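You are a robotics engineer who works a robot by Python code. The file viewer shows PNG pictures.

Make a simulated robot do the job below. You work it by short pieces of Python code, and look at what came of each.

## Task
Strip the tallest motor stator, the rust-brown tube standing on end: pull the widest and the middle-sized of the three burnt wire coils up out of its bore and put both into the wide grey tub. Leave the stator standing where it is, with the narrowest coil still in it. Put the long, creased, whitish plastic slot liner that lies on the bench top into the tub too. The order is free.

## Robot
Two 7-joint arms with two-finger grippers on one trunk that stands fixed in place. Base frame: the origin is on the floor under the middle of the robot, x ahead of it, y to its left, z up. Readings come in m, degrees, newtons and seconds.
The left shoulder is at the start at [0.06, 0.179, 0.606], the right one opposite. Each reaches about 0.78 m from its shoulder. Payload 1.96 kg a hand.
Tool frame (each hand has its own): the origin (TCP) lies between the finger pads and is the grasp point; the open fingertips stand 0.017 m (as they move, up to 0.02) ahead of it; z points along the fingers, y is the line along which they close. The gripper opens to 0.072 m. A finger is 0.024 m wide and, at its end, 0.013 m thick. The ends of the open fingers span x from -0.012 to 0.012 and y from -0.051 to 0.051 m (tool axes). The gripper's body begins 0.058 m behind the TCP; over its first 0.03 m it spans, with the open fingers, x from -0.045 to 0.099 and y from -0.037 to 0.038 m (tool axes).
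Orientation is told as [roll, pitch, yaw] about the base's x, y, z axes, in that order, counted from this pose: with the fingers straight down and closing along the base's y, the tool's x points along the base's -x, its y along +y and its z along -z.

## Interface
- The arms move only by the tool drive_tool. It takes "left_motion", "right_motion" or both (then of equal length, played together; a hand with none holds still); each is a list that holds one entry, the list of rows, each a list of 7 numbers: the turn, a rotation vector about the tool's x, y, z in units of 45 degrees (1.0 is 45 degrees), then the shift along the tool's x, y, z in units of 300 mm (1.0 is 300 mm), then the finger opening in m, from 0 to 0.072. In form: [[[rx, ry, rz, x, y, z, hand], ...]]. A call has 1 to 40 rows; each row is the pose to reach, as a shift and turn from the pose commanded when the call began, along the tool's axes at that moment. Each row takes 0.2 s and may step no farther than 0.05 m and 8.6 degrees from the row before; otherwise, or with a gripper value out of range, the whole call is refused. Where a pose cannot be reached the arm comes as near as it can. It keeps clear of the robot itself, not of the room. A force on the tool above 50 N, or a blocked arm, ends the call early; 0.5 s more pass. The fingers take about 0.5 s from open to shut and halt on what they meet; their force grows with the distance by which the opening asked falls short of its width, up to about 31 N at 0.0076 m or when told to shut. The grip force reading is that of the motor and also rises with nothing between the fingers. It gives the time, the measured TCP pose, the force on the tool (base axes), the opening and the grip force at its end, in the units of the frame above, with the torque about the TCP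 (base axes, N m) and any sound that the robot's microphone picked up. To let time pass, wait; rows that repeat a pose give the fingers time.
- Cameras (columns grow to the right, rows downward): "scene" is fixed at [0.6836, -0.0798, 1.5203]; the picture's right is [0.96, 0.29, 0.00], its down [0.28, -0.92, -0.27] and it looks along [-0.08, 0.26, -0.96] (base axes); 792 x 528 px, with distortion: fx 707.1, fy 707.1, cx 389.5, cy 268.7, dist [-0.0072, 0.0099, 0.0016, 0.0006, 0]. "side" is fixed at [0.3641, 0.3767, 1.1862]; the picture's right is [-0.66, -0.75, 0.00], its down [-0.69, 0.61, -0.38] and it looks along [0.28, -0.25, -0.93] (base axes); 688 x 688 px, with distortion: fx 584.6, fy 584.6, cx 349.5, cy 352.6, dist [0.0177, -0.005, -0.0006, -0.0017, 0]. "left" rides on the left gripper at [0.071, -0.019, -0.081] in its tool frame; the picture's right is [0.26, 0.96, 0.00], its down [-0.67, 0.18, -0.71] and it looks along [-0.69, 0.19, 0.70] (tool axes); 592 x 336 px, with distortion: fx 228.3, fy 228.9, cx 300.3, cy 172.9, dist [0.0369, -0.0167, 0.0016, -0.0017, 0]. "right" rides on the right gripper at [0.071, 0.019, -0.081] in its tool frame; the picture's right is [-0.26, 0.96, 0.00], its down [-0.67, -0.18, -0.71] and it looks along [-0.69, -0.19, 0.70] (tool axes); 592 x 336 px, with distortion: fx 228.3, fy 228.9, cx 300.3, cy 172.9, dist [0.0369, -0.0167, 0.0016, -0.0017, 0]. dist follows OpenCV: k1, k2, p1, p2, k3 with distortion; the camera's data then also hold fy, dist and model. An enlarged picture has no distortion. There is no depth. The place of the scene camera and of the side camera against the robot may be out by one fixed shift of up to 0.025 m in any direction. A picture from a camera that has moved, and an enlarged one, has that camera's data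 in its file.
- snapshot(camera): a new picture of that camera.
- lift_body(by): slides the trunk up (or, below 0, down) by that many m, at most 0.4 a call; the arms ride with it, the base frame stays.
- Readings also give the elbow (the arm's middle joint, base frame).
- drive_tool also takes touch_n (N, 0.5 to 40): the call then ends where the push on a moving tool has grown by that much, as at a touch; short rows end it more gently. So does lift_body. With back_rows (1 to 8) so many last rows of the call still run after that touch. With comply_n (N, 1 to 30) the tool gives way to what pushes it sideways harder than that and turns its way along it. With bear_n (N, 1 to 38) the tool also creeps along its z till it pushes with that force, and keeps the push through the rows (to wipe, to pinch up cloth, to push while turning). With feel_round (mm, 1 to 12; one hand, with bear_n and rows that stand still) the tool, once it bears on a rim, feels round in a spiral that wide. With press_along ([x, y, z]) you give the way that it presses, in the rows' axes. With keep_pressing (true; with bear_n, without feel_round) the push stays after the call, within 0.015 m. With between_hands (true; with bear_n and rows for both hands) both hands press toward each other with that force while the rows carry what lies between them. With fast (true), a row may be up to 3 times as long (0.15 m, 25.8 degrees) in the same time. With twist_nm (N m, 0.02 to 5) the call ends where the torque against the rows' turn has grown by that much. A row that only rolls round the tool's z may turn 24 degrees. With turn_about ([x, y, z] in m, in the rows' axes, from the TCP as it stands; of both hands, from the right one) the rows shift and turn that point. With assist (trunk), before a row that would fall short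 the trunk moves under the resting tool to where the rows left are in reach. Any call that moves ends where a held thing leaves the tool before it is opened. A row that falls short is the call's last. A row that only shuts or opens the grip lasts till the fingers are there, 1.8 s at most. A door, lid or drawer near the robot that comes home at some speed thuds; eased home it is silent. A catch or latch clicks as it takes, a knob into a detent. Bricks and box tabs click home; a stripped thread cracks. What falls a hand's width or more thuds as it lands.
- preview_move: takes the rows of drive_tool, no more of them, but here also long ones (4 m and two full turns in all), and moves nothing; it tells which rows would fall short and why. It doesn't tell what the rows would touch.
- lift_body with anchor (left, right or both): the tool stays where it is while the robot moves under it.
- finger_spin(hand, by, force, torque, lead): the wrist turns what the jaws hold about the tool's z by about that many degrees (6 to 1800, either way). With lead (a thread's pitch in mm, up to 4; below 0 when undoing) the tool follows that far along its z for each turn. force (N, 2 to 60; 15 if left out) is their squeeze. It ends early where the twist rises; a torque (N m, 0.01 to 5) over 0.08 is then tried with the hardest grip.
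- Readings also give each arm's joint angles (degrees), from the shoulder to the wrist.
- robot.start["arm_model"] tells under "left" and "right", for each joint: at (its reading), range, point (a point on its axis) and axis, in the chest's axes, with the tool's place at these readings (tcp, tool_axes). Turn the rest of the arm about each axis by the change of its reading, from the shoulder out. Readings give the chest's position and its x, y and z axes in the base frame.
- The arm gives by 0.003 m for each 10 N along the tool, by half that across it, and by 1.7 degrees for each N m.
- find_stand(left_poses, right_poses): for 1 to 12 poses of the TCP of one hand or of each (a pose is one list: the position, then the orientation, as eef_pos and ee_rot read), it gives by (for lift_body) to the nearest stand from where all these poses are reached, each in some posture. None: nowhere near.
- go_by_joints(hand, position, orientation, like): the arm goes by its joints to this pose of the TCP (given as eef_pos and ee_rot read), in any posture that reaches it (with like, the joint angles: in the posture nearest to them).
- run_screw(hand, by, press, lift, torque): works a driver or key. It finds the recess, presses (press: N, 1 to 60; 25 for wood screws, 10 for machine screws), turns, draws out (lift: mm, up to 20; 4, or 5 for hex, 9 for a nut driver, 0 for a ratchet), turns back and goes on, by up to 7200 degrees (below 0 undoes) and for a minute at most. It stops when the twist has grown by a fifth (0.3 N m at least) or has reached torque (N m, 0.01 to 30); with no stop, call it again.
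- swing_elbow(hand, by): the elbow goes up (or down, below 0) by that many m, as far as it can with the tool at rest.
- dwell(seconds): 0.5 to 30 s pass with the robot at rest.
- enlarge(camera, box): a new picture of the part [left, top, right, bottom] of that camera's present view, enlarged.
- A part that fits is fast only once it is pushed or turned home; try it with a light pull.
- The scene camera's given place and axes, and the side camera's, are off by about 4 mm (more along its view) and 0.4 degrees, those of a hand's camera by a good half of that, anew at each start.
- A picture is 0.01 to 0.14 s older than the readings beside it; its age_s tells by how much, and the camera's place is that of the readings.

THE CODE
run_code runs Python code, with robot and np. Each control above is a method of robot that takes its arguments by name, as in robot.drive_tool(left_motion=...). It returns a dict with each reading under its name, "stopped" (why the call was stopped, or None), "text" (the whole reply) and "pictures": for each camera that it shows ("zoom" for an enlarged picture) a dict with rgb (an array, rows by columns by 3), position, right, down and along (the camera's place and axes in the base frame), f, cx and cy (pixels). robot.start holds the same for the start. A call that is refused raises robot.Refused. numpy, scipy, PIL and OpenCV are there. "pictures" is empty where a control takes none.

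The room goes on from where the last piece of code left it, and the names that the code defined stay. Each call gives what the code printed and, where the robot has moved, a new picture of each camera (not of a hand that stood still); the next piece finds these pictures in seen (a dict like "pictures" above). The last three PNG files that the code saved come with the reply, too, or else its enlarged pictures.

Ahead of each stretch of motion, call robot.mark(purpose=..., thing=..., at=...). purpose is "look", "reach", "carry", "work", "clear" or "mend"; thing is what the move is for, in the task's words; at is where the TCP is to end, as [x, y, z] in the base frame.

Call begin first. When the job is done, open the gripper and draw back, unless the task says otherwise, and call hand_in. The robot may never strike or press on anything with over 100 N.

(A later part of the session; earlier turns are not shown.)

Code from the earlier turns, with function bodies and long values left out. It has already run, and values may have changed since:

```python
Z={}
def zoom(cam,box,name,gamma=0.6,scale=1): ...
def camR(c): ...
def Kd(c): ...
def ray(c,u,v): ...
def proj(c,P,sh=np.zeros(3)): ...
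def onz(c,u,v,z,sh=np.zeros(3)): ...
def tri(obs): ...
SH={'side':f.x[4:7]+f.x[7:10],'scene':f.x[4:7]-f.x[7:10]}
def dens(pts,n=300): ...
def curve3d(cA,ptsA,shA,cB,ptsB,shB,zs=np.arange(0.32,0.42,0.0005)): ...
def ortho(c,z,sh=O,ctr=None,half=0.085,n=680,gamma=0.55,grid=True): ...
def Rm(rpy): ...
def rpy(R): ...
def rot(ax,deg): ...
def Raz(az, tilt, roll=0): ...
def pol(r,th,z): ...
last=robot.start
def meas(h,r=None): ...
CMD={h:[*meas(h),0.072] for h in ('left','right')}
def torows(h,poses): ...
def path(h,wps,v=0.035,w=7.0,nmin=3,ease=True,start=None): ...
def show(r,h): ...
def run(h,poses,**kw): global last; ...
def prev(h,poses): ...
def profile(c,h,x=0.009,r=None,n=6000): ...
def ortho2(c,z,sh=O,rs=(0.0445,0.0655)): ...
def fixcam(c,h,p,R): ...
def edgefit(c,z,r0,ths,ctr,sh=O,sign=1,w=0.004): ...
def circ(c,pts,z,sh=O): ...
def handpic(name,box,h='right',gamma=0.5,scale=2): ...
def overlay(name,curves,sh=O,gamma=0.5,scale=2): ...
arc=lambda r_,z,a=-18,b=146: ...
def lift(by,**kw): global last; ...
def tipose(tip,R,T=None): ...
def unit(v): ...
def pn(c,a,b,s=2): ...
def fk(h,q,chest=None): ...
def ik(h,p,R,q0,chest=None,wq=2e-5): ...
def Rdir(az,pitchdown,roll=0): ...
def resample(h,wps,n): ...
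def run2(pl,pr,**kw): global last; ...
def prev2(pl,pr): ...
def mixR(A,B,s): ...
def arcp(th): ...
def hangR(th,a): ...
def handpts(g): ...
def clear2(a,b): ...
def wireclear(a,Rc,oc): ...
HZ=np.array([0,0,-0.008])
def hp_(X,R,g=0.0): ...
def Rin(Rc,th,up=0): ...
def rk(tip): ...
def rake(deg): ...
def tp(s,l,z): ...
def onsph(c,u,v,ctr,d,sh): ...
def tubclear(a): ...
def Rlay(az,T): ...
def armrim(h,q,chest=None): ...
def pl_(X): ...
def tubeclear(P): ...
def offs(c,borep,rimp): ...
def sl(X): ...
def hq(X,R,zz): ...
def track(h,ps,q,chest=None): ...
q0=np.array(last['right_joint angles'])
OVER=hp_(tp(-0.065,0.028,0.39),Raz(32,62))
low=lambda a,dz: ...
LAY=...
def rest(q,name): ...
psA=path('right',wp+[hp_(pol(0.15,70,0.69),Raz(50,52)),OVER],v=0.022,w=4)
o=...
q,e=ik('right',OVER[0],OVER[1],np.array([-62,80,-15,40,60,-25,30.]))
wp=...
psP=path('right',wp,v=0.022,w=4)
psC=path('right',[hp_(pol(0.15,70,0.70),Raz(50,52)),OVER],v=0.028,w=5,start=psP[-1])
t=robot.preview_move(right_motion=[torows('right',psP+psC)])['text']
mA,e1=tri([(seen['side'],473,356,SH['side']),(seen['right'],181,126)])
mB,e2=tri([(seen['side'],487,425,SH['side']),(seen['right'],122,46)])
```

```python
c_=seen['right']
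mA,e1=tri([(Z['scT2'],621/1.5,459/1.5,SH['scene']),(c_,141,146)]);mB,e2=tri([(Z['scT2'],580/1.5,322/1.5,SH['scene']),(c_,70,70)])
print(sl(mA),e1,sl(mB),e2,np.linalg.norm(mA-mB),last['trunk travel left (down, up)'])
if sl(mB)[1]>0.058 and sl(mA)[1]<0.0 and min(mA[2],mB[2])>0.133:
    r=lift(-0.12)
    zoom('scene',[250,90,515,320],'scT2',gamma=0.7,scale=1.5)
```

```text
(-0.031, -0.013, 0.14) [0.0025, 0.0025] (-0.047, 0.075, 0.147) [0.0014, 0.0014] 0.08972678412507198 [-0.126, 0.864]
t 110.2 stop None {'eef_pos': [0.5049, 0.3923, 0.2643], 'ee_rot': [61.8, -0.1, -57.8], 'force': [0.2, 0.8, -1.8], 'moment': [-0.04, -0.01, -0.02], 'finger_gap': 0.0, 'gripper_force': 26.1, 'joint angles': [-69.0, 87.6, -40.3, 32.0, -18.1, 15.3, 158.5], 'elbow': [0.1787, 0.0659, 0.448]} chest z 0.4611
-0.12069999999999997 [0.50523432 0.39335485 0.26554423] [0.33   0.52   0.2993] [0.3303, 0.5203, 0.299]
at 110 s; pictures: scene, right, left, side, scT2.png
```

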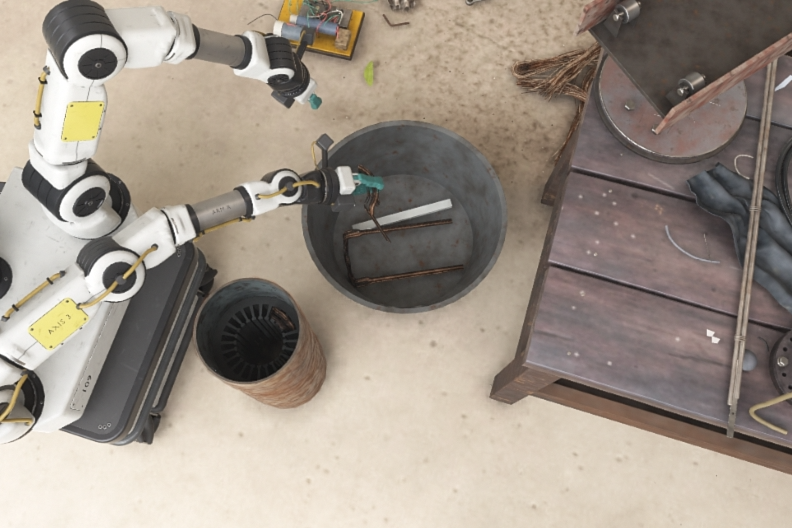

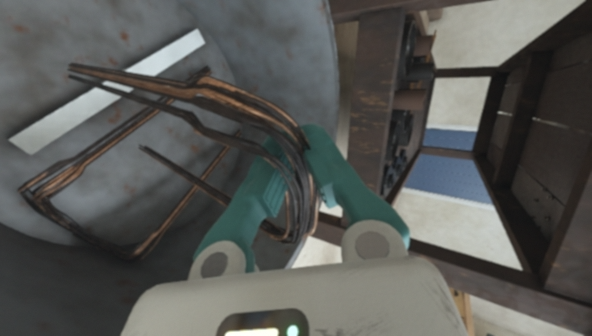

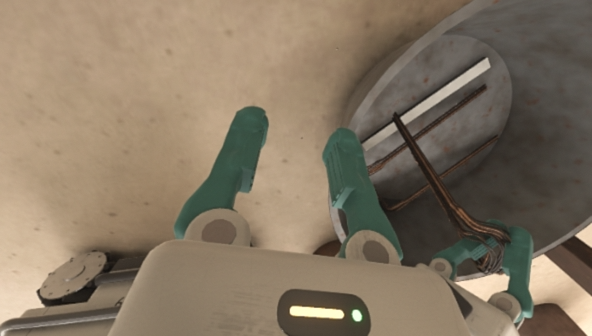

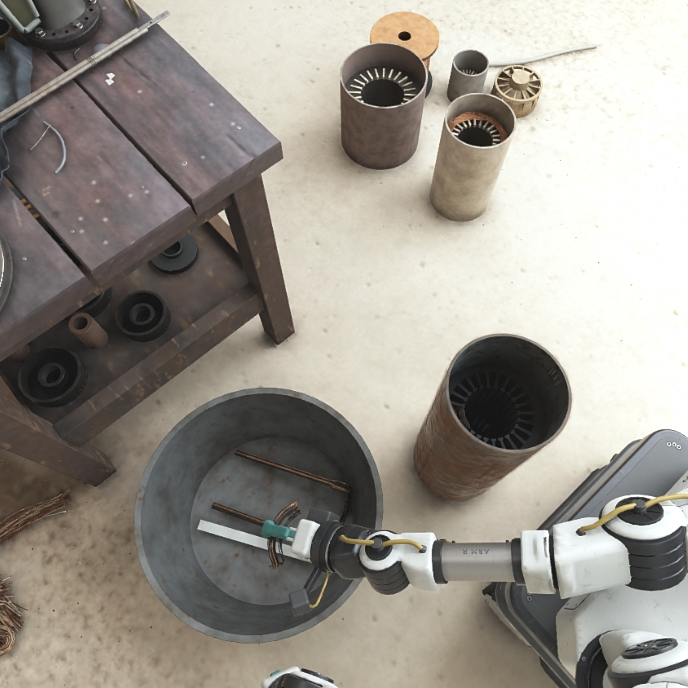

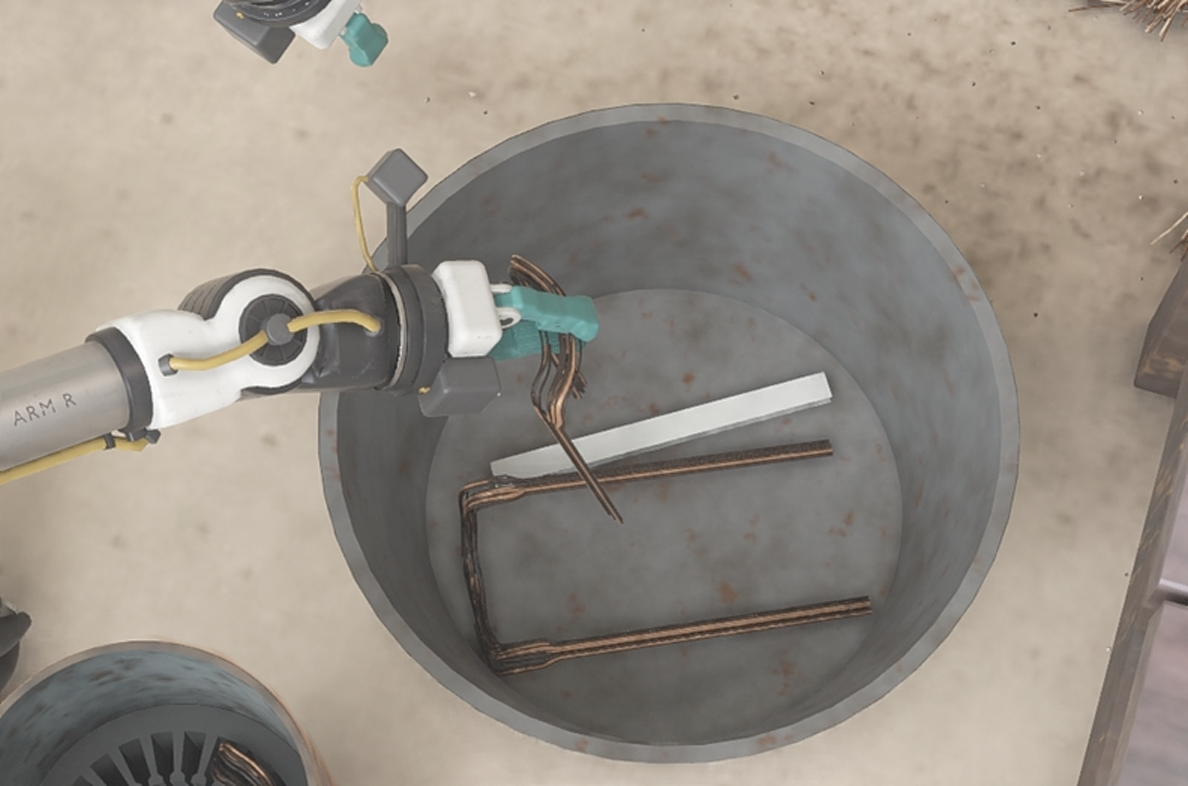

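```python
def lean(thd,T,L=0.245):
    d=L*np.sin(np.radians(thd));return hp_(tp(-0.038-d*0.985,0.031-d*0.174,0.008+L*np.cos(np.radians(thd))),Raz(32,T))
ps=path('right',[hp_(tp(-0.064,0.028,0.251),Raz(32,62))],v=0.009,ease=False,nmin=2)
ps+=path('right',[lean(20,54),lean(33,46)],v=0.015,start=ps[-1])
push=path('right',[hp_(tp(-0.13,0.015,0.15),Raz(32,37))],v=0.005,start=ps[-1],ease=False)
t=robot.preview_move(right_motion=[torows('right',ps+push)])['text'];print(t)
q,o=track('right',ps+push,np.array(last['right_joint angles']));print(q.round(0),o[:,0].min(),o[:,1].max(),[tubclear(a) for a in ps[-3:]+push[::3]+push[-1:]])
if 'every row' in robot.preview_move(right_motion=[torows('right',ps)])['text'] and o[:,0].min()>0.09:
    r=run('right',ps)
    zoom('scene',[250,90,515,320],'scT2',gamma=0.7,scale=1.5)
    zoom('left',[300,0,592,336],'lT2',gamma=0.7,scale=2)
```

```text
every row is in reach
[-61.  91. -10.  30. -18.  28. 136.] 0.11661411125207201 8.17105649138732e-06 [0.042, 0.034, 0.03, 0.027, 0.02, 0.014, 0.009, 0.004, 0.001, 0.001]
t 112.1 stop stopped in row 6 (right hand): the held thing left the tool; the commanded pose is now the measured one {'eef_pos': [0.4912, 0.3843, 0.2435], 'ee_rot': [60.0, -0.1, -57.8], 'force': [0.0, -0.2, -2.8], 'moment': [0.0, -0.02, -0.02], 'finger_gap': 0.0, 'gripper_force': 26.1, 'joint angles': [-71.3, 84.6, -36.1, 40.7, -31.9, 12.2, 169.5], 'elbow': [0.167, 0.0736, 0.4552]} chest z 0.4595
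{"right joints allow a turn about the tool's z of": [50.0, -360.0], 'stopped in row 6 (right hand)': 'the held thing left the tool; the commanded pose is now the measured one'}
at 112 s; pictures: scene, right, side, scT2.png, lT2.png
```

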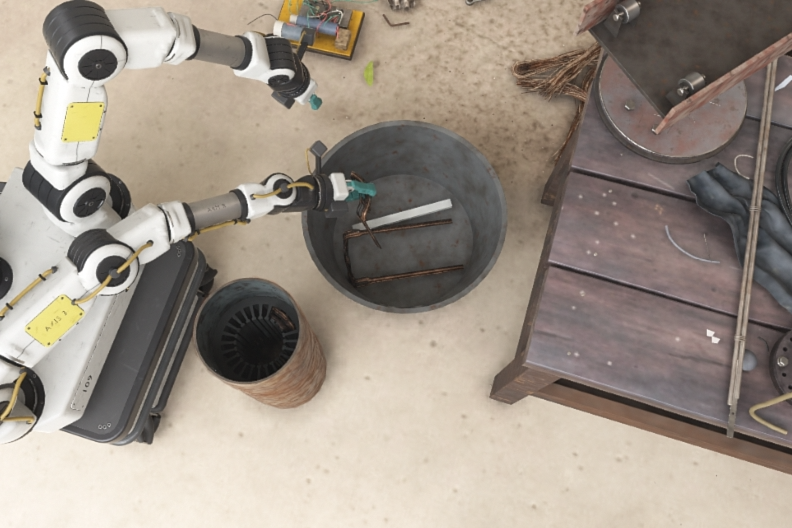

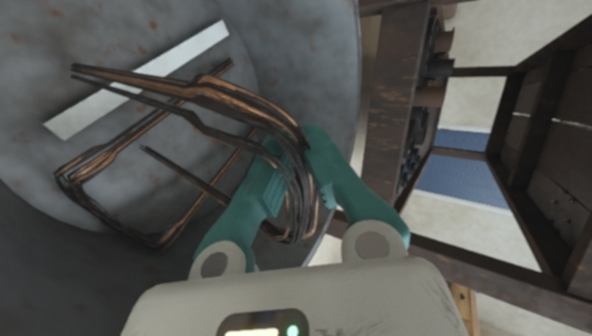

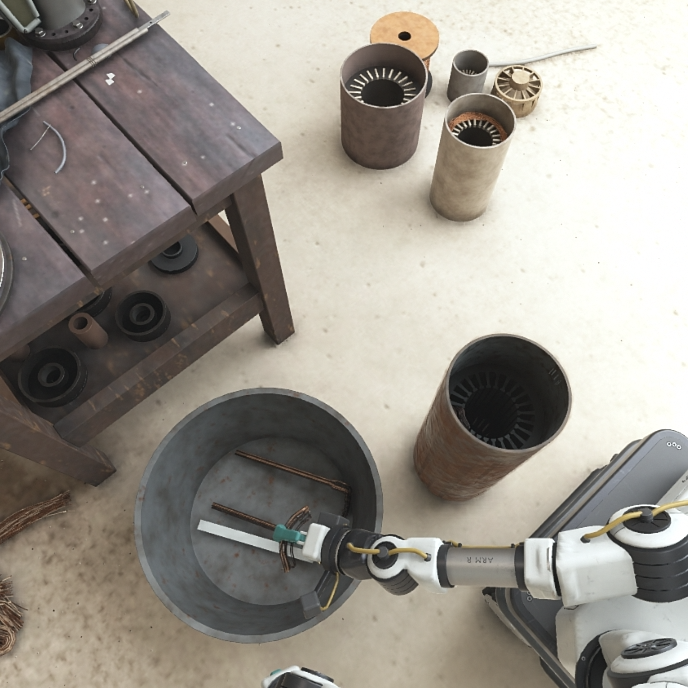

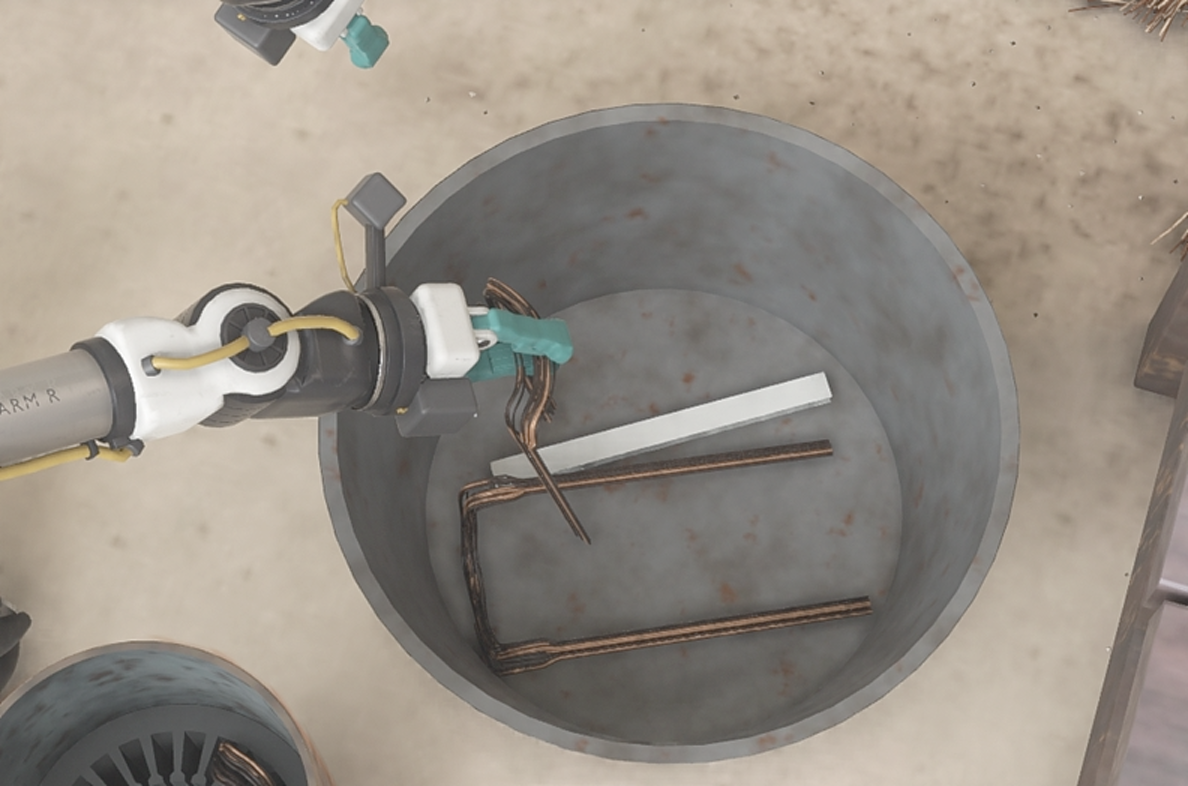

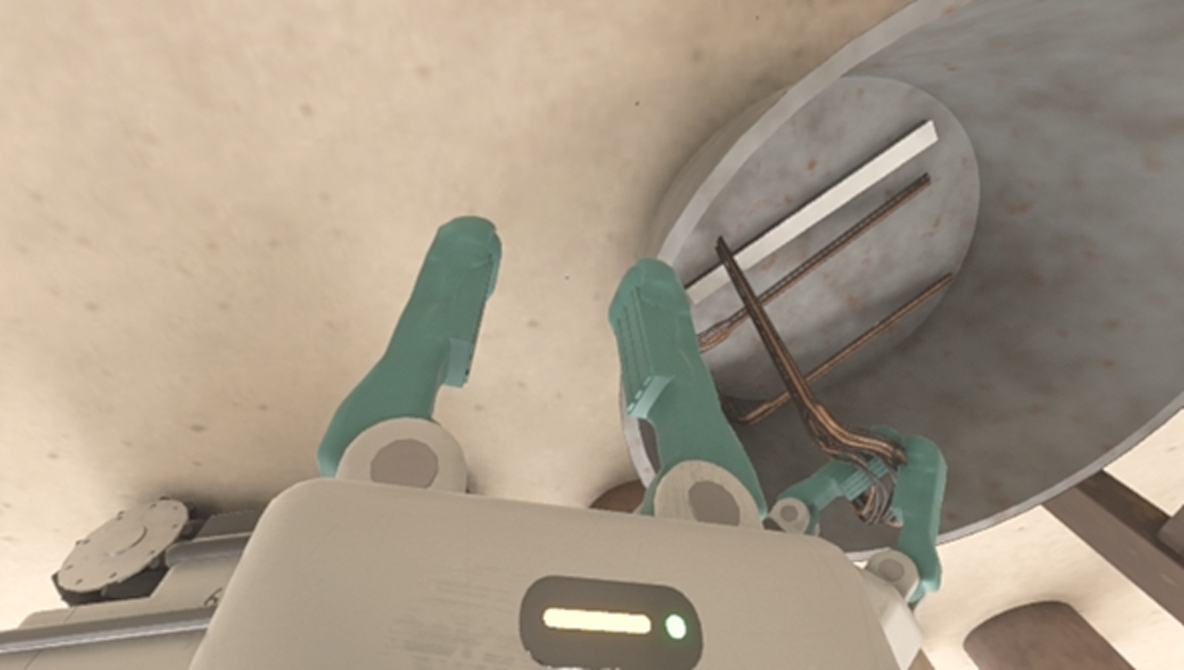

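```python
handpic('rW',[40,30,340,200])
c_=fixcam(seen['right'],'right',*meas('right'))
mA,e1=tri([(Z['scT2'],588/1.5,541/1.5,SH['scene']),(c_,142,147)]);print(sl(mA),e1)
mB,e2=tri([(Z['lT2'],720/2,240/2),(c_,72,70)]);print(sl(mB),e2,proj(Z['scT2'],mB,SH['scene'])*1.5)
hp0=CMD['right'][0]+CMD['right'][1]@HZ;print(sl(hp0),np.linalg.norm(mA-hp0),np.linalg.norm(mB-hp0))
print('coil1 tip',[sl(X) for X in tri([(Z['scT2'],831/1.5,447/1.5,SH['scene']),(c_,230,61)])[:1]],[sl(X) for X in tri([(Z['scT2'],831/1.5,447/1.5,SH['scene']),(Z['lT2'],928/2,178/2)])[:1]])
zoom('left',[350,80,470,180],'lW',gamma=0.7,scale=2)
zoom('scene',[345,190,405,260],'scW',gamma=0.7,scale=1.5);
```

```text
(-0.052, -0.017, -0.002) [0.0013, 0.0013]
(-0.069, 0.073, 0.01) [0.0002, 0.0002] [[549.05278928 409.58024287]]
(-0.081, 0.025, 0.247) 0.25430371121989426 0.24238090582336688
coil1 tip [(0.116, 0.034, 0.001)] [(0.115, 0.033, 0.0)]
at 112 s; pictures: rW.png, lW.png, scW.png
```

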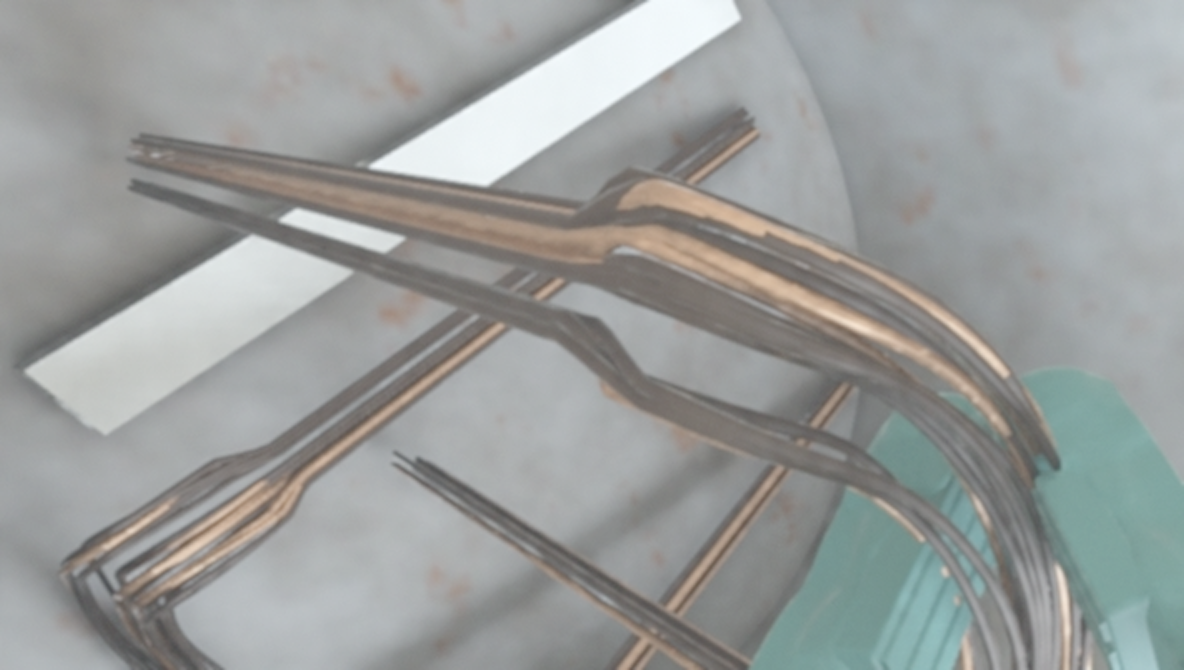

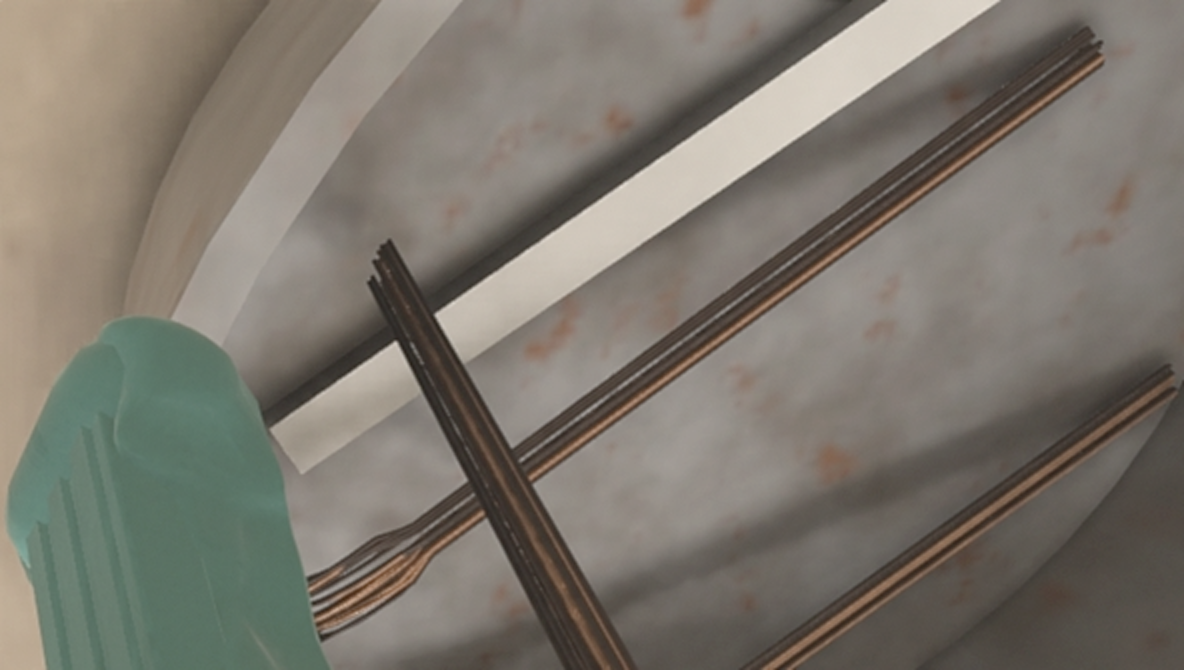

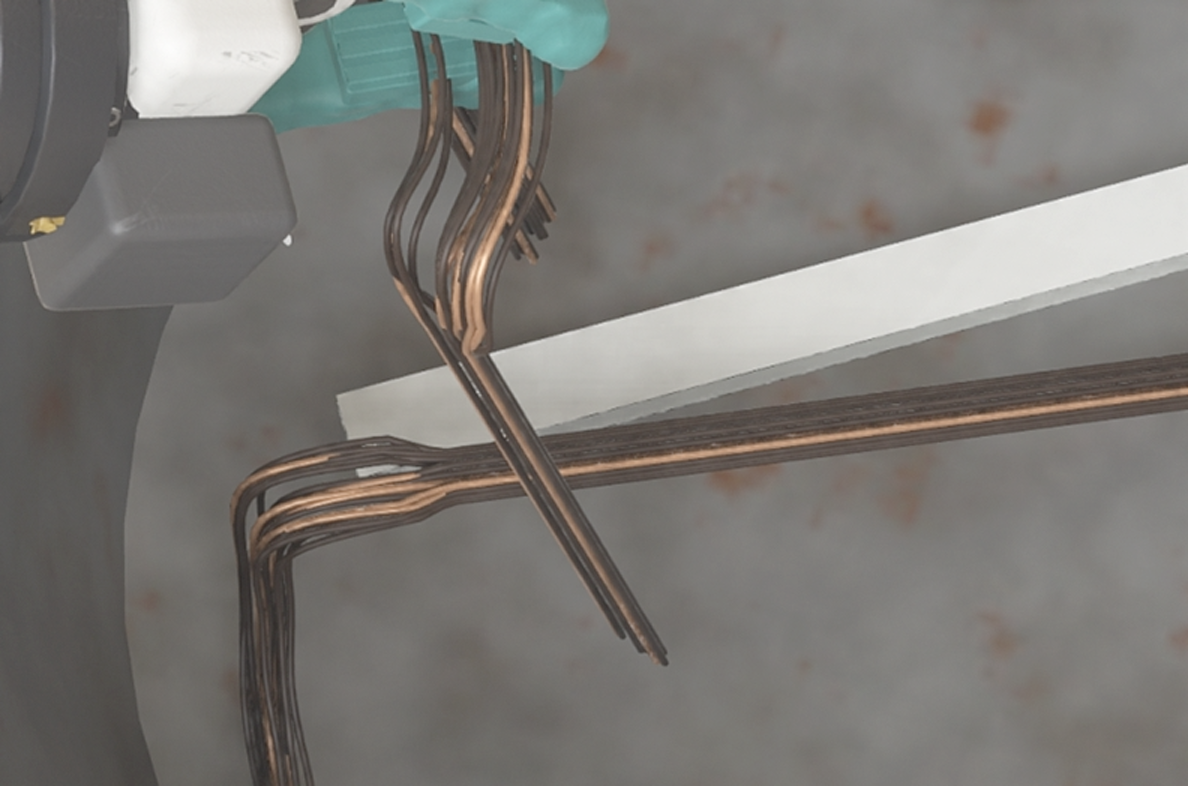

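```python
print(CMD['right'])
print(last['text'])
zoom('scene',[250,90,515,320],'a')
zoom('side',[130,385,430,685],'b')
r=robot.snapshot(camera='right')
from PIL import Image
Image.fromarray(r['pictures']['right']['rgb']).resize((1184,672)).save('rh.png')
```

```text
[array([0.4912, 0.3843, 0.2435]), array([[-0.53287546,  0.42229114,  0.7332898 ],
       [ 0.84619188,  0.26771716,  0.46074595],
       [-0.00174533,  0.86602408, -0.49999924]]), 0.0]
t: 112.1
left_eef_pos: [0.3289, 0.5199, 0.2989]
left_ee_rot: [-0.3, 15.0, -110.2]
left_force: [0.7, -1.1, -0.5]
left_moment: [0.0, 0.01, 0.01]
left_finger_gap: 0.0319
left_gripper_force: 0.0
left_joint angles: [65.0, 27.0, 18.1, 111.0, -26.4, 31.4, -138.7]
left_elbow: [0.1347, 0.3133, 0.683]
right_eef_pos: [0.4912, 0.3843, 0.2435]
right_ee_rot: [60.0, -0.1, -57.8]
right_force: [0.0, -0.2, -2.8]
right_moment: [0.0, -0.02, -0.02]
right_finger_gap: 0.0
right_gripper_force: 26.1
right_joint angles: [-71.3, 84.6, -36.1, 40.7, -31.9, 12.2, 169.5]
right_elbow: [0.167, 0.0736, 0.4552]
right joints allow a turn about the tool's z of: [50.0, -360.0]
trunk travel left (down, up): [-0.005, 0.985]
chest position: [-0.0007, 0.0012, 0.4595]
chest axes: [[1.0, 0.0, -0.0014], [0.0, 1.0, -0.0026], [0.0014, 0.0026, 1.0]]
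stopped in row 6 (right hand): the held thing left the tool; the commanded pose is now the measured one
at 112 s; pictures: a.png, b.png, rh.png
```

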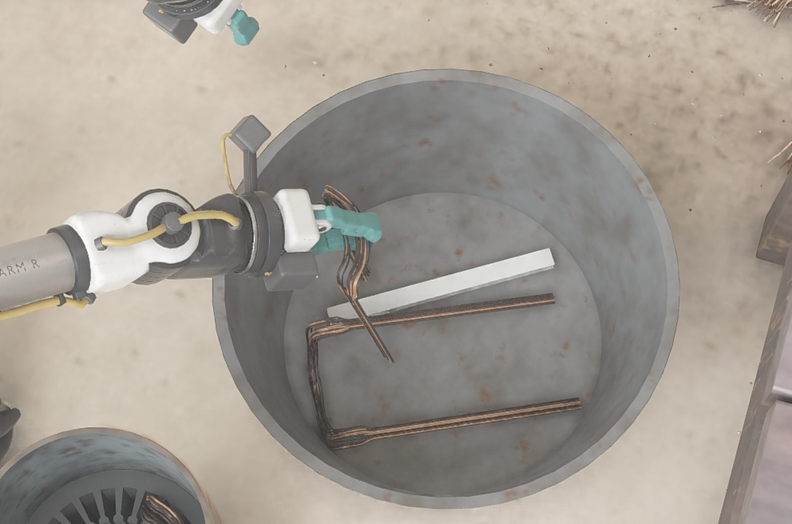

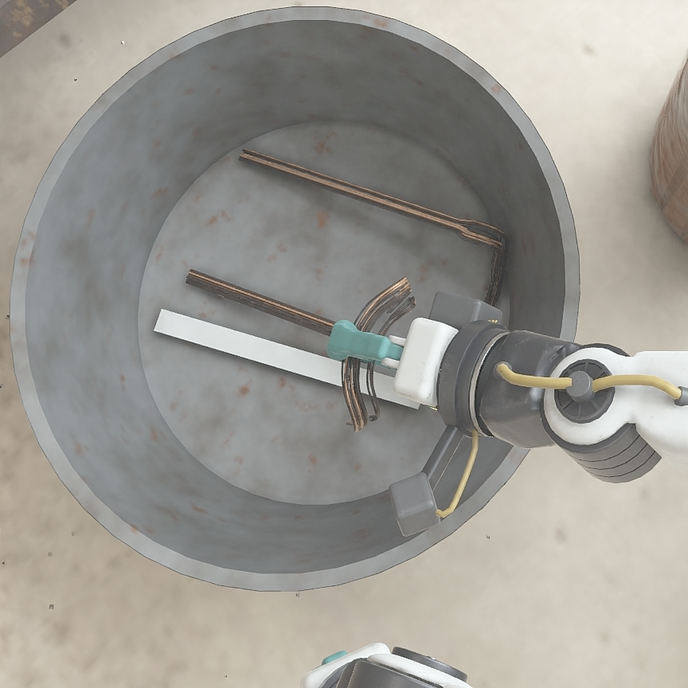

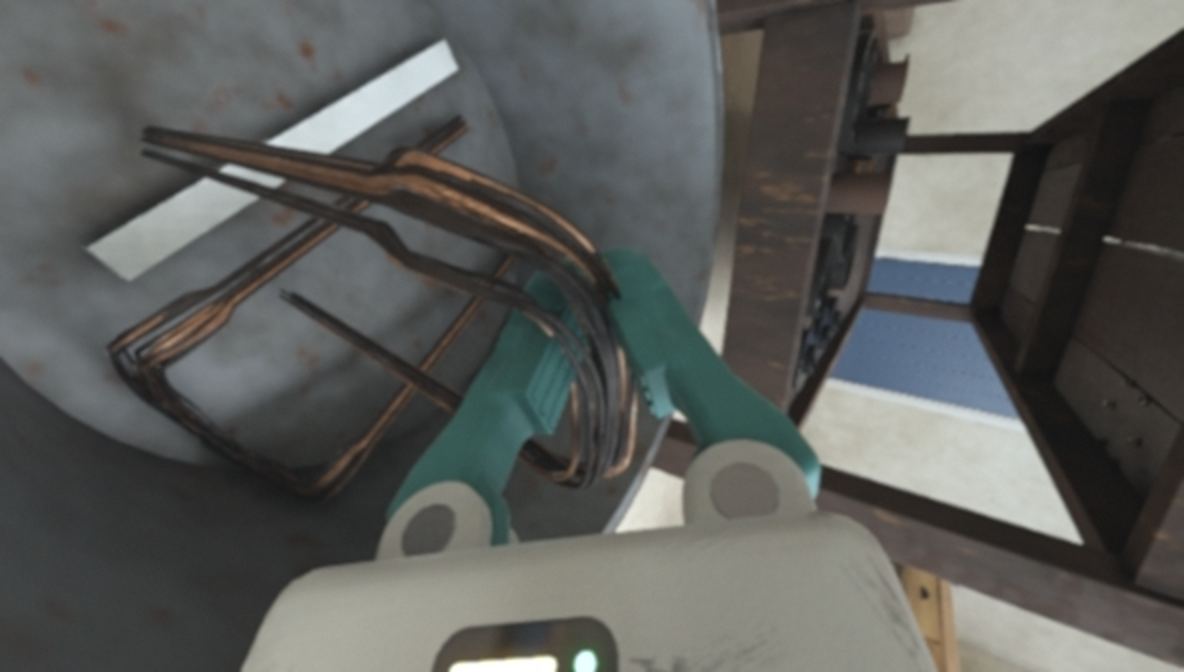

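```python
def lean(thd,T,L=0.240,z0=0.0):
    d=L*np.sin(np.radians(thd));return hp_(tp(-0.0415-d*0.985,0.031-d*0.174,z0+L*np.cos(np.radians(thd))),Raz(32,T))
q0=np.array(last['right_joint angles'])
w1=[hp_(tp(-0.065,0.0275,0.248),Raz(32,60)),lean(5,60)]
p1=path('right',w1,v=0.008,nmin=4)
prev('right',p1)
q,o=track('right',p1,q0);print(q.round(1),o.round(4))
w2=[lean(15,57),lean(25,52),lean(35,46)]
p2=path('right',w2,v=0.016,start=p1[-1])
prev('right',p1+p2)
q,o=track('right',p2,q);print(q.round(1),o.round(4),[tubclear(a) for a in p2])
for s,z,T in [(-0.12,0.155,35),(-0.11,0.155,38),(-0.11,0.15,38),(-0.10,0.15,40),(-0.10,0.16,45),(-0.09,0.16,45),(-0.09,0.15,45)]:
    a=hp_(tp(s,0.031+(s+0.0415)*0.1766,z),Raz(32,T))
    p3=path('right',[a],v=0.012,start=p2[-1])
    qq,o=track('right',p3,q);print(s,z,T,qq.round(0),o[:,0].min().round(3),o[:,1].max().round(4),min(tubclear(b) for b in p3),tubclear((a[0],a[1],0.035)))
```

```text
6 right hand would fall short: row 5, 6 (row 5: the arm is stretched; short by 0.004 m and 0.0 degrees; no clear posture reaches the last pose from here; with assist the robot looks for a place from which the rows are in reach)
[-60.5  96.3 -26.4  13.6 -28.4  22.7 155.4] [[0.1362 0.    ]
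 [0.1304 0.    ]
 [0.1205 0.    ]
 [0.1121 0.002 ]
 [0.1124 0.0036]
 [0.1127 0.0043]]
16 right hand would fall short: row 5, 6, 13, 14, 15, 16 (row 5: the arm is stretched; short by 0.004 m and 0.0 degrees; another posture of the arm reaches the last pose; with assist the robot looks for a place from which the rows are in reach)
[-81.1  72.4 -31.   70.8 -29.    6.1 166.1] [[0.1154 0.    ]
 [0.1341 0.    ]
 [0.1464 0.    ]
 [0.1546 0.    ]
 [0.1595 0.    ]
 [0.1629 0.    ]
 [0.1653 0.    ]
 [0.167  0.    ]
 [0.1679 0.    ]
 [0.1682 0.    ]] [0.071, 0.07, 0.068, 0.061, 0.053, 0.045, 0.036, 0.025, 0.016, 0.011]
-0.12 0.155 35 [-58.  98.  -0.  14. -23.  37. 130.] 0.111 0.0048 0.009 0.014
-0.11 0.155 38 [-58.  99.  -3.  14. -23.  34. 133.] 0.112 0.0081 0.01 0.014
-0.11 0.15 38 [-58.  99.  -3.  14. -24.  33. 133.] 0.113 0.0093 0.007 0.009
-0.1 0.15 40 [-58. 100.  -6.  14. -23.  31. 135.] 0.115 0.0144 0.007 0.007
-0.1 0.16 45 [-59. 100. -10.  14. -26.  29. 141.] 0.12 0.006 0.011 0.011
-0.09 0.16 45 [-58. 100. -10.  14. -25.  27. 140.] 0.117 0.0138 0.011 0.011
-0.09 0.15 45 [-58. 101. -11.  14. -25.  26. 141.] 0.12 0.0164 0.001 0.001
at 112 s; pictures: scene, side
```

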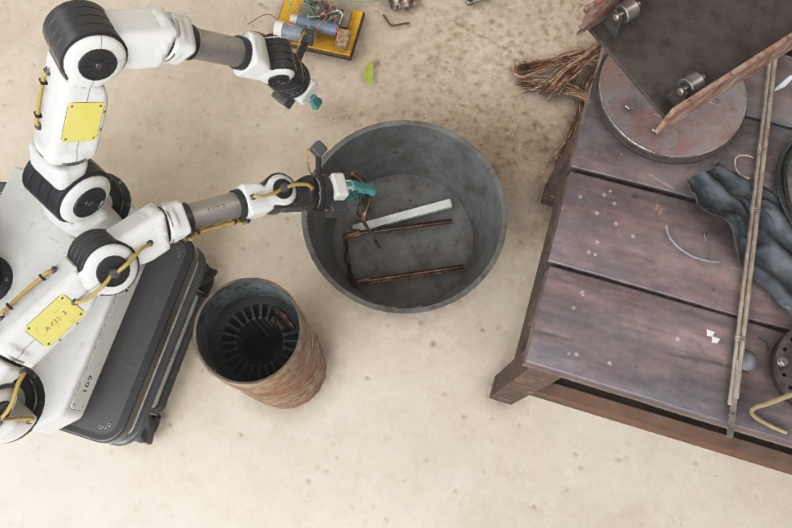

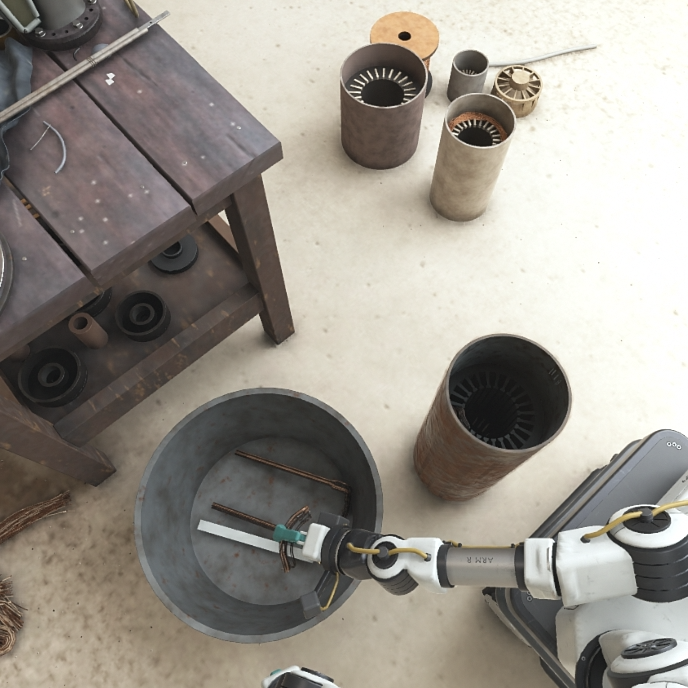

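```python
S0=-0.0465
def lean(thd,T,L=0.240,z0=0.0,az=32):
    d=L*np.sin(np.radians(thd));return hp_(tp(S0-d*0.985,0.030-d*0.174,z0+L*np.cos(np.radians(thd))),Raz(az,T))
w1=[hp_(tp(-0.069,0.0268,0.248),Raz(32,60)),lean(5,60)]
p1=path('right',w1,v=0.008,nmin=4)
prev('right',p1)
q1,o=track('right',p1,q0)
for Ts in [(57,52,46),(55,48,40),(53,44,35),(50,40,30)]:
    w2=[lean(15,Ts[0]),lean(25,Ts[1]),lean(34,Ts[2])]
    p2=path('right',w2,v=0.016,start=p1[-1])
    prev('right',p1+p2)
    q,o=track('right',p2,q1);print(Ts,q.round(1),o[:,0].min().round(3),o[:,1].max().round(4),[tubclear(a) for a in p2])
```

```text
5 every row is in reach
15 right hand would fall short: row 9, 10, 11, 12, 13, 14, 15 (row 9: the arm would meet the other arm; short by 0.014 m and 1.0 degrees; another posture of the arm reaches the last pose; with assist the robot looks for a place from which the rows are in reach)
(57, 52, 46) [-81.3  71.8 -31.   71.6 -30.7   6.  167.6] 0.126 0.0 [0.071, 0.07, 0.067, 0.06, 0.053, 0.045, 0.036, 0.026, 0.017, 0.013]
15 every row is in reach
(55, 48, 40) [-72.1  68.5 -18.   68.2 -30.5  13.3 156.1] 0.126 0.0 [0.071, 0.071, 0.069, 0.062, 0.055, 0.047, 0.038, 0.027, 0.018, 0.013]
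15 every row is in reach
(53, 44, 35) [-66.   68.1  -9.6  64.4 -28.   19.9 146.9] 0.125 0.0 [0.071, 0.072, 0.07, 0.064, 0.057, 0.049, 0.039, 0.028, 0.018, 0.012]
15 every row is in reach
(50, 40, 30) [-61.7  69.1  -3.6  59.8 -24.5  26.7 138.9] 0.123 0.0 [0.072, 0.074, 0.072, 0.067, 0.06, 0.051, 0.04, 0.028, 0.017, 0.012]
at 112 s; pictures: scene, side
```

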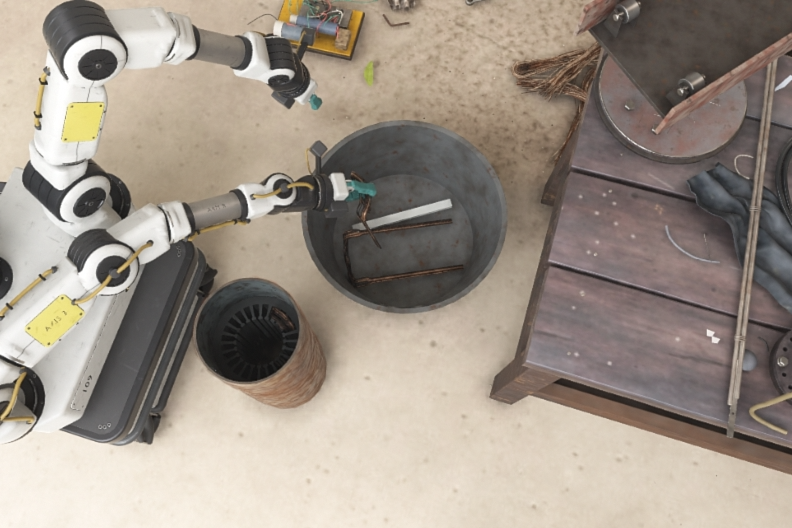

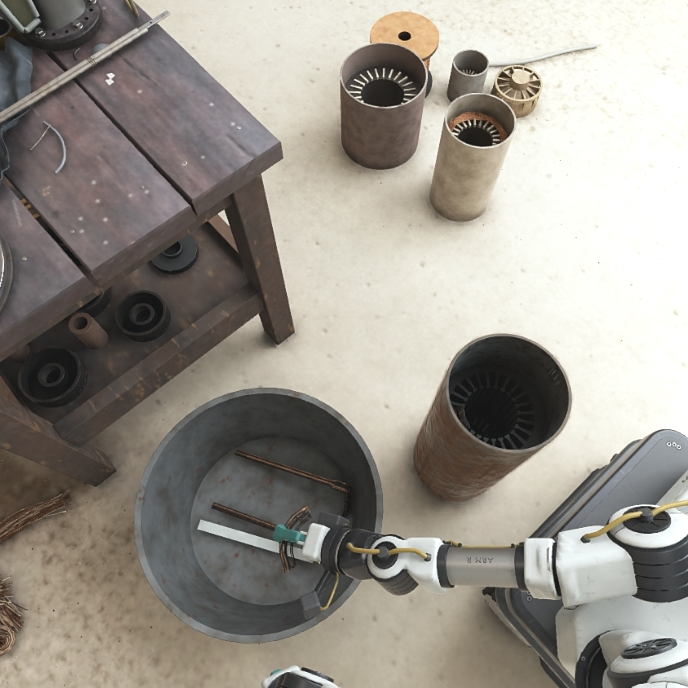

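```python
robot.mark(purpose='carry',thing='middle-sized burnt wire coil',at=[float(x) for x in hp_(tp(-0.12,0.017,0.157),Raz(32,38))[0]])
r=run('right',p1,touch_n=6)
print(r['text'])
```

```text
t 113.8 stop stopped in row 5 (right hand): the held thing left the tool; the commanded pose is now the measured one {'eef_pos': [0.505, 0.3898, 0.2348], 'ee_rot': [60.0, -0.1, -58.0], 'force': [-0.6, -0.4, 0.2], 'moment': [0.0, -0.01, -0.02], 'finger_gap': 0.0, 'gripper_force': 29.5, 'joint angles': [-64.1, 91.4, -29.1, 24.3, -31.0, 19.0, 161.2], 'elbow': [0.1921, 0.0558, 0.425]} chest z 0.4595
{"right joints allow a turn about the tool's z of": [20.0, -340.0], 'stopped in row 5 (right hand)': 'the held thing left the tool; the commanded pose is now the measured one'}
t: 113.8
left_eef_pos: [0.3289, 0.5199, 0.2989]
left_ee_rot: [-0.3, 15.0, -110.2]
left_force: [0.7, -0.2, 0.1]
left_moment: [0.0, 0.03, 0.01]
left_finger_gap: 0.0319
left_gripper_force: 0.1
left_joint angles: [65.0, 27.0, 18.1, 111.0, -26.4, 31.4, -138.7]
left_elbow: [0.1347, 0.3133, 0.683]
right_eef_pos: [0.505, 0.3898, 0.2348]
right_ee_rot: [60.0, -0.1, -58.0]
right_force: [-0.6, -0.4, 0.2]
right_moment: [0.0, -0.01, -0.02]
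right_finger_gap: 0.0
right_gripper_force: 29.5
right_joint angles: [-64.1, 91.4, -29.1, 24.3, -31.0, 19.0, 161.2]
right_elbow: [0.1921, 0.0558, 0.425]
right joints allow a turn about the tool's z of: [20.0, -340.0]
trunk travel left (down, up): [-0.005, 0.985]
chest position: [-0.0007, 0.0011, 0.4595]
chest axes: [[1.0, 0.0, -0.0014], [0.0, 1.0, -0.0024], [0.0014, 0.0024, 1.0]]
stopped in row 5 (right hand): the held thing left the tool; the commanded pose is now the measured one
at 114 s; pictures: scene, right, side
```

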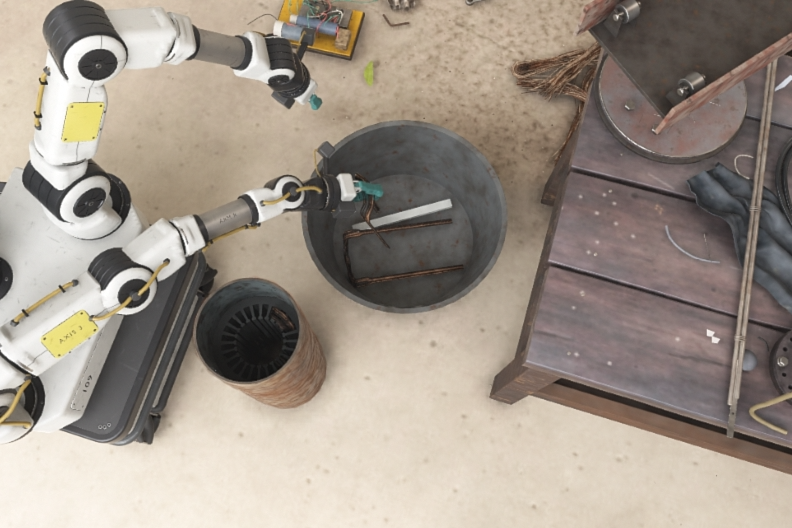

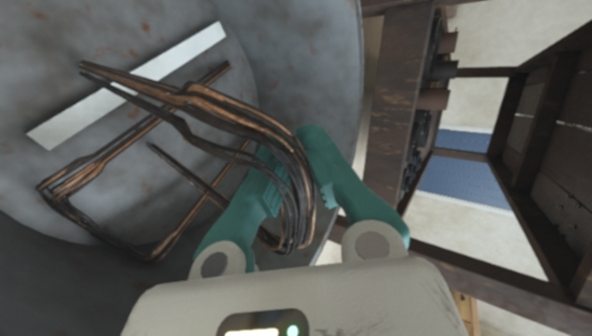

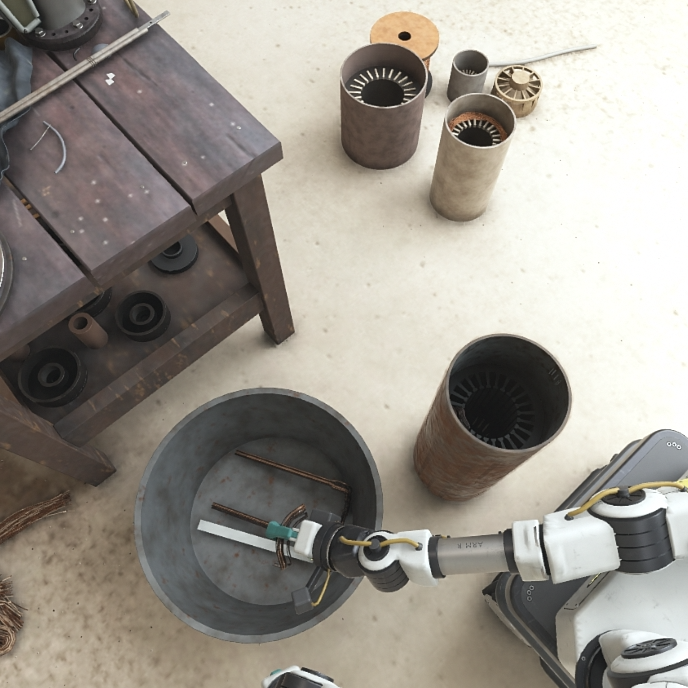

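```python
zoom('scene',[320,160,440,280],'a')
handpic('h',[20,20,220,180],scale=1)
print(Z['a']['rgb'].shape,Z['h']['rgb'].shape)
```

```text
(524, 792, 3) (335, 592, 3)
at 114 s; pictures: a.png, h.png
```

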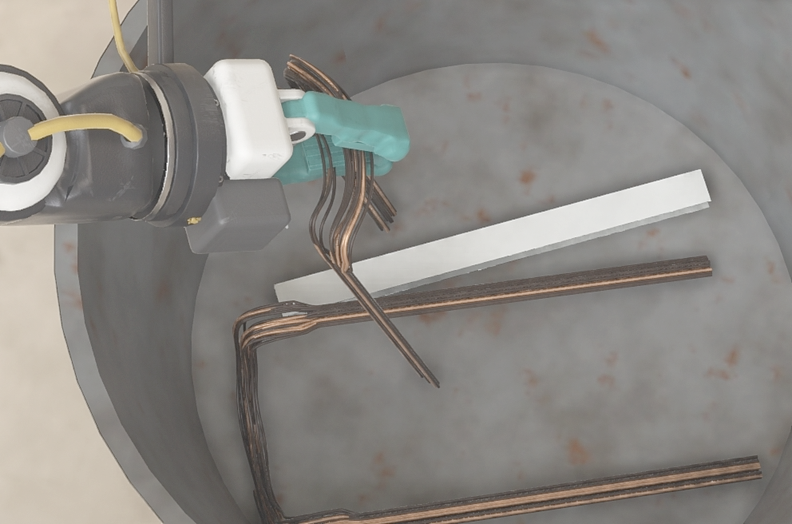

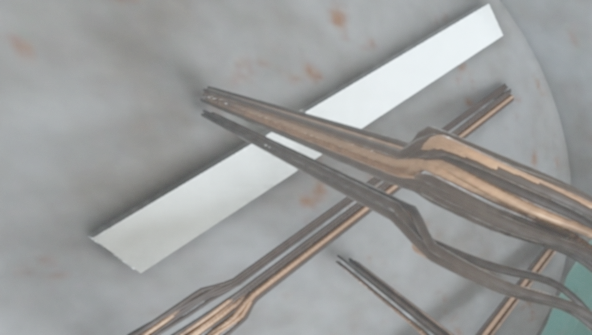

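```python
for a,b in [((436,385),(339,260)),((392,220),(204,100))]:
    X,e=tri([(Z['a'],*a,SH['scene']),(Z['h'],*b)]);print(sl(X),e)
w2=[lean(15,53),lean(25,45),lean(34,37)]
p2=path('right',w2,v=0.016)
prev('right',p2)
r=run('right',p2)
```

```text
(-0.032, -0.017, -0.008) [0.0009, 0.0009]
(-0.046, 0.073, 0.0) [0.0002, 0.0002]
10 every row is in reach
t 116.1 stop None {'eef_pos': [0.4039, 0.3295, 0.1927], 'ee_rot': [37.0, -0.2, -57.8], 'force': [0.1, 0.0, 1.0], 'moment': [-0.02, -0.02, -0.02], 'finger_gap': 0.0, 'gripper_force': 29.2, 'joint angles': [-71.4, 68.1, -17.3, 67.1, -19.8, 16.0, 144.6], 'elbow': [0.1527, 0.0656, 0.531]} chest z 0.4613
{"right joints allow a turn about the tool's z of": [50.0, -340.0]}
at 116 s; pictures: scene, right, side
```

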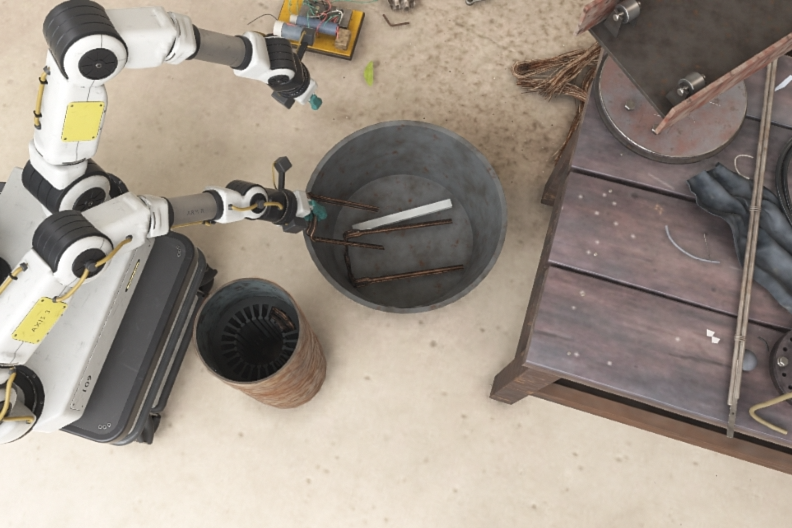

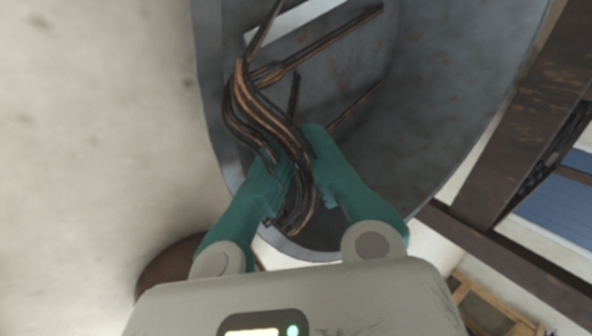

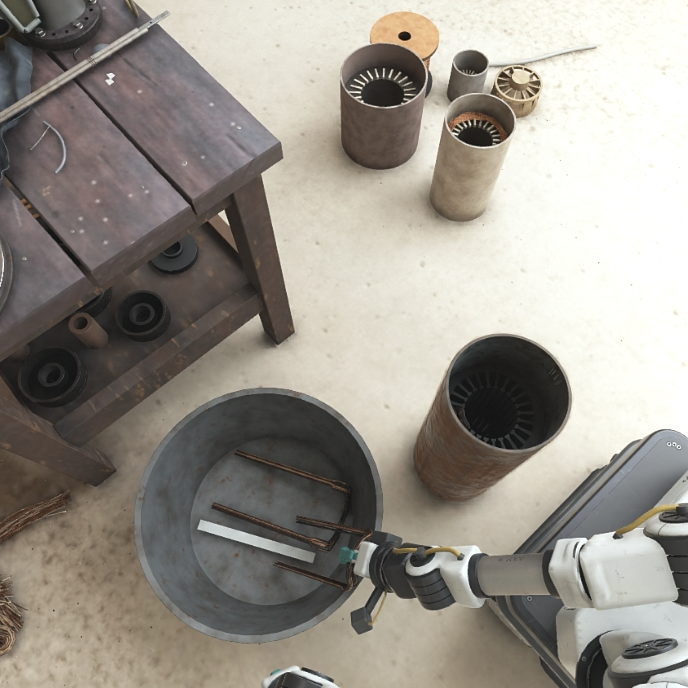

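```python
zoom('scene',[280,160,420,280],'a')
zoom('side',[260,490,400,630],'b')
q=np.array(last['right_joint angles'])
def ln(s,z,T,dl=0,az=32): return hp_(tp(s,0.030+(s+0.0465)*0.1766+dl,z),Raz(az,T))
for W in [[ln(-0.15,0.183,37),ln(-0.118,0.155,38)],[ln(-0.15,0.183,38),ln(-0.112,0.157,42)],[ln(-0.15,0.183,39),ln(-0.106,0.160,46)],[ln(-0.15,0.183,39,-0.003),ln(-0.106,0.155,44,-0.012)]]:
    p3=path('right',W,v=0.01)
    prev('right',p3)
    qq,o=track('right',p3,q);print(qq.round(0),o[:,0].min().round(3),o[:,1].max().round(4),[tubclear(b) for b in p3])
```

```text
10 every row is in reach
[-59.  99.  -9.  14. -17.  35. 132.] 0.114 0.0026 [0.013, 0.014, 0.015, 0.016, 0.016, 0.015, 0.014, 0.012, 0.012, 0.013]
10 every row is in reach
[-60. 100. -12.  14. -19.  31. 137.] 0.119 0.0015 [0.013, 0.014, 0.015, 0.015, 0.015, 0.014, 0.014, 0.013, 0.014, 0.011]
11 every row is in reach
[-60. 100. -17.  14. -20.  28. 142.] 0.123 0.0008 [0.013, 0.014, 0.014, 0.015, 0.015, 0.014, 0.014, 0.013, 0.015, 0.012, 0.009]
11 every row is in reach
[-60.  96. -16.  23. -20.  25. 141.] 0.116 0.0 [0.013, 0.014, 0.015, 0.015, 0.015, 0.014, 0.014, 0.013, 0.014, 0.009, 0.007]
at 116 s; pictures: scene, side, a.png, b.png
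```

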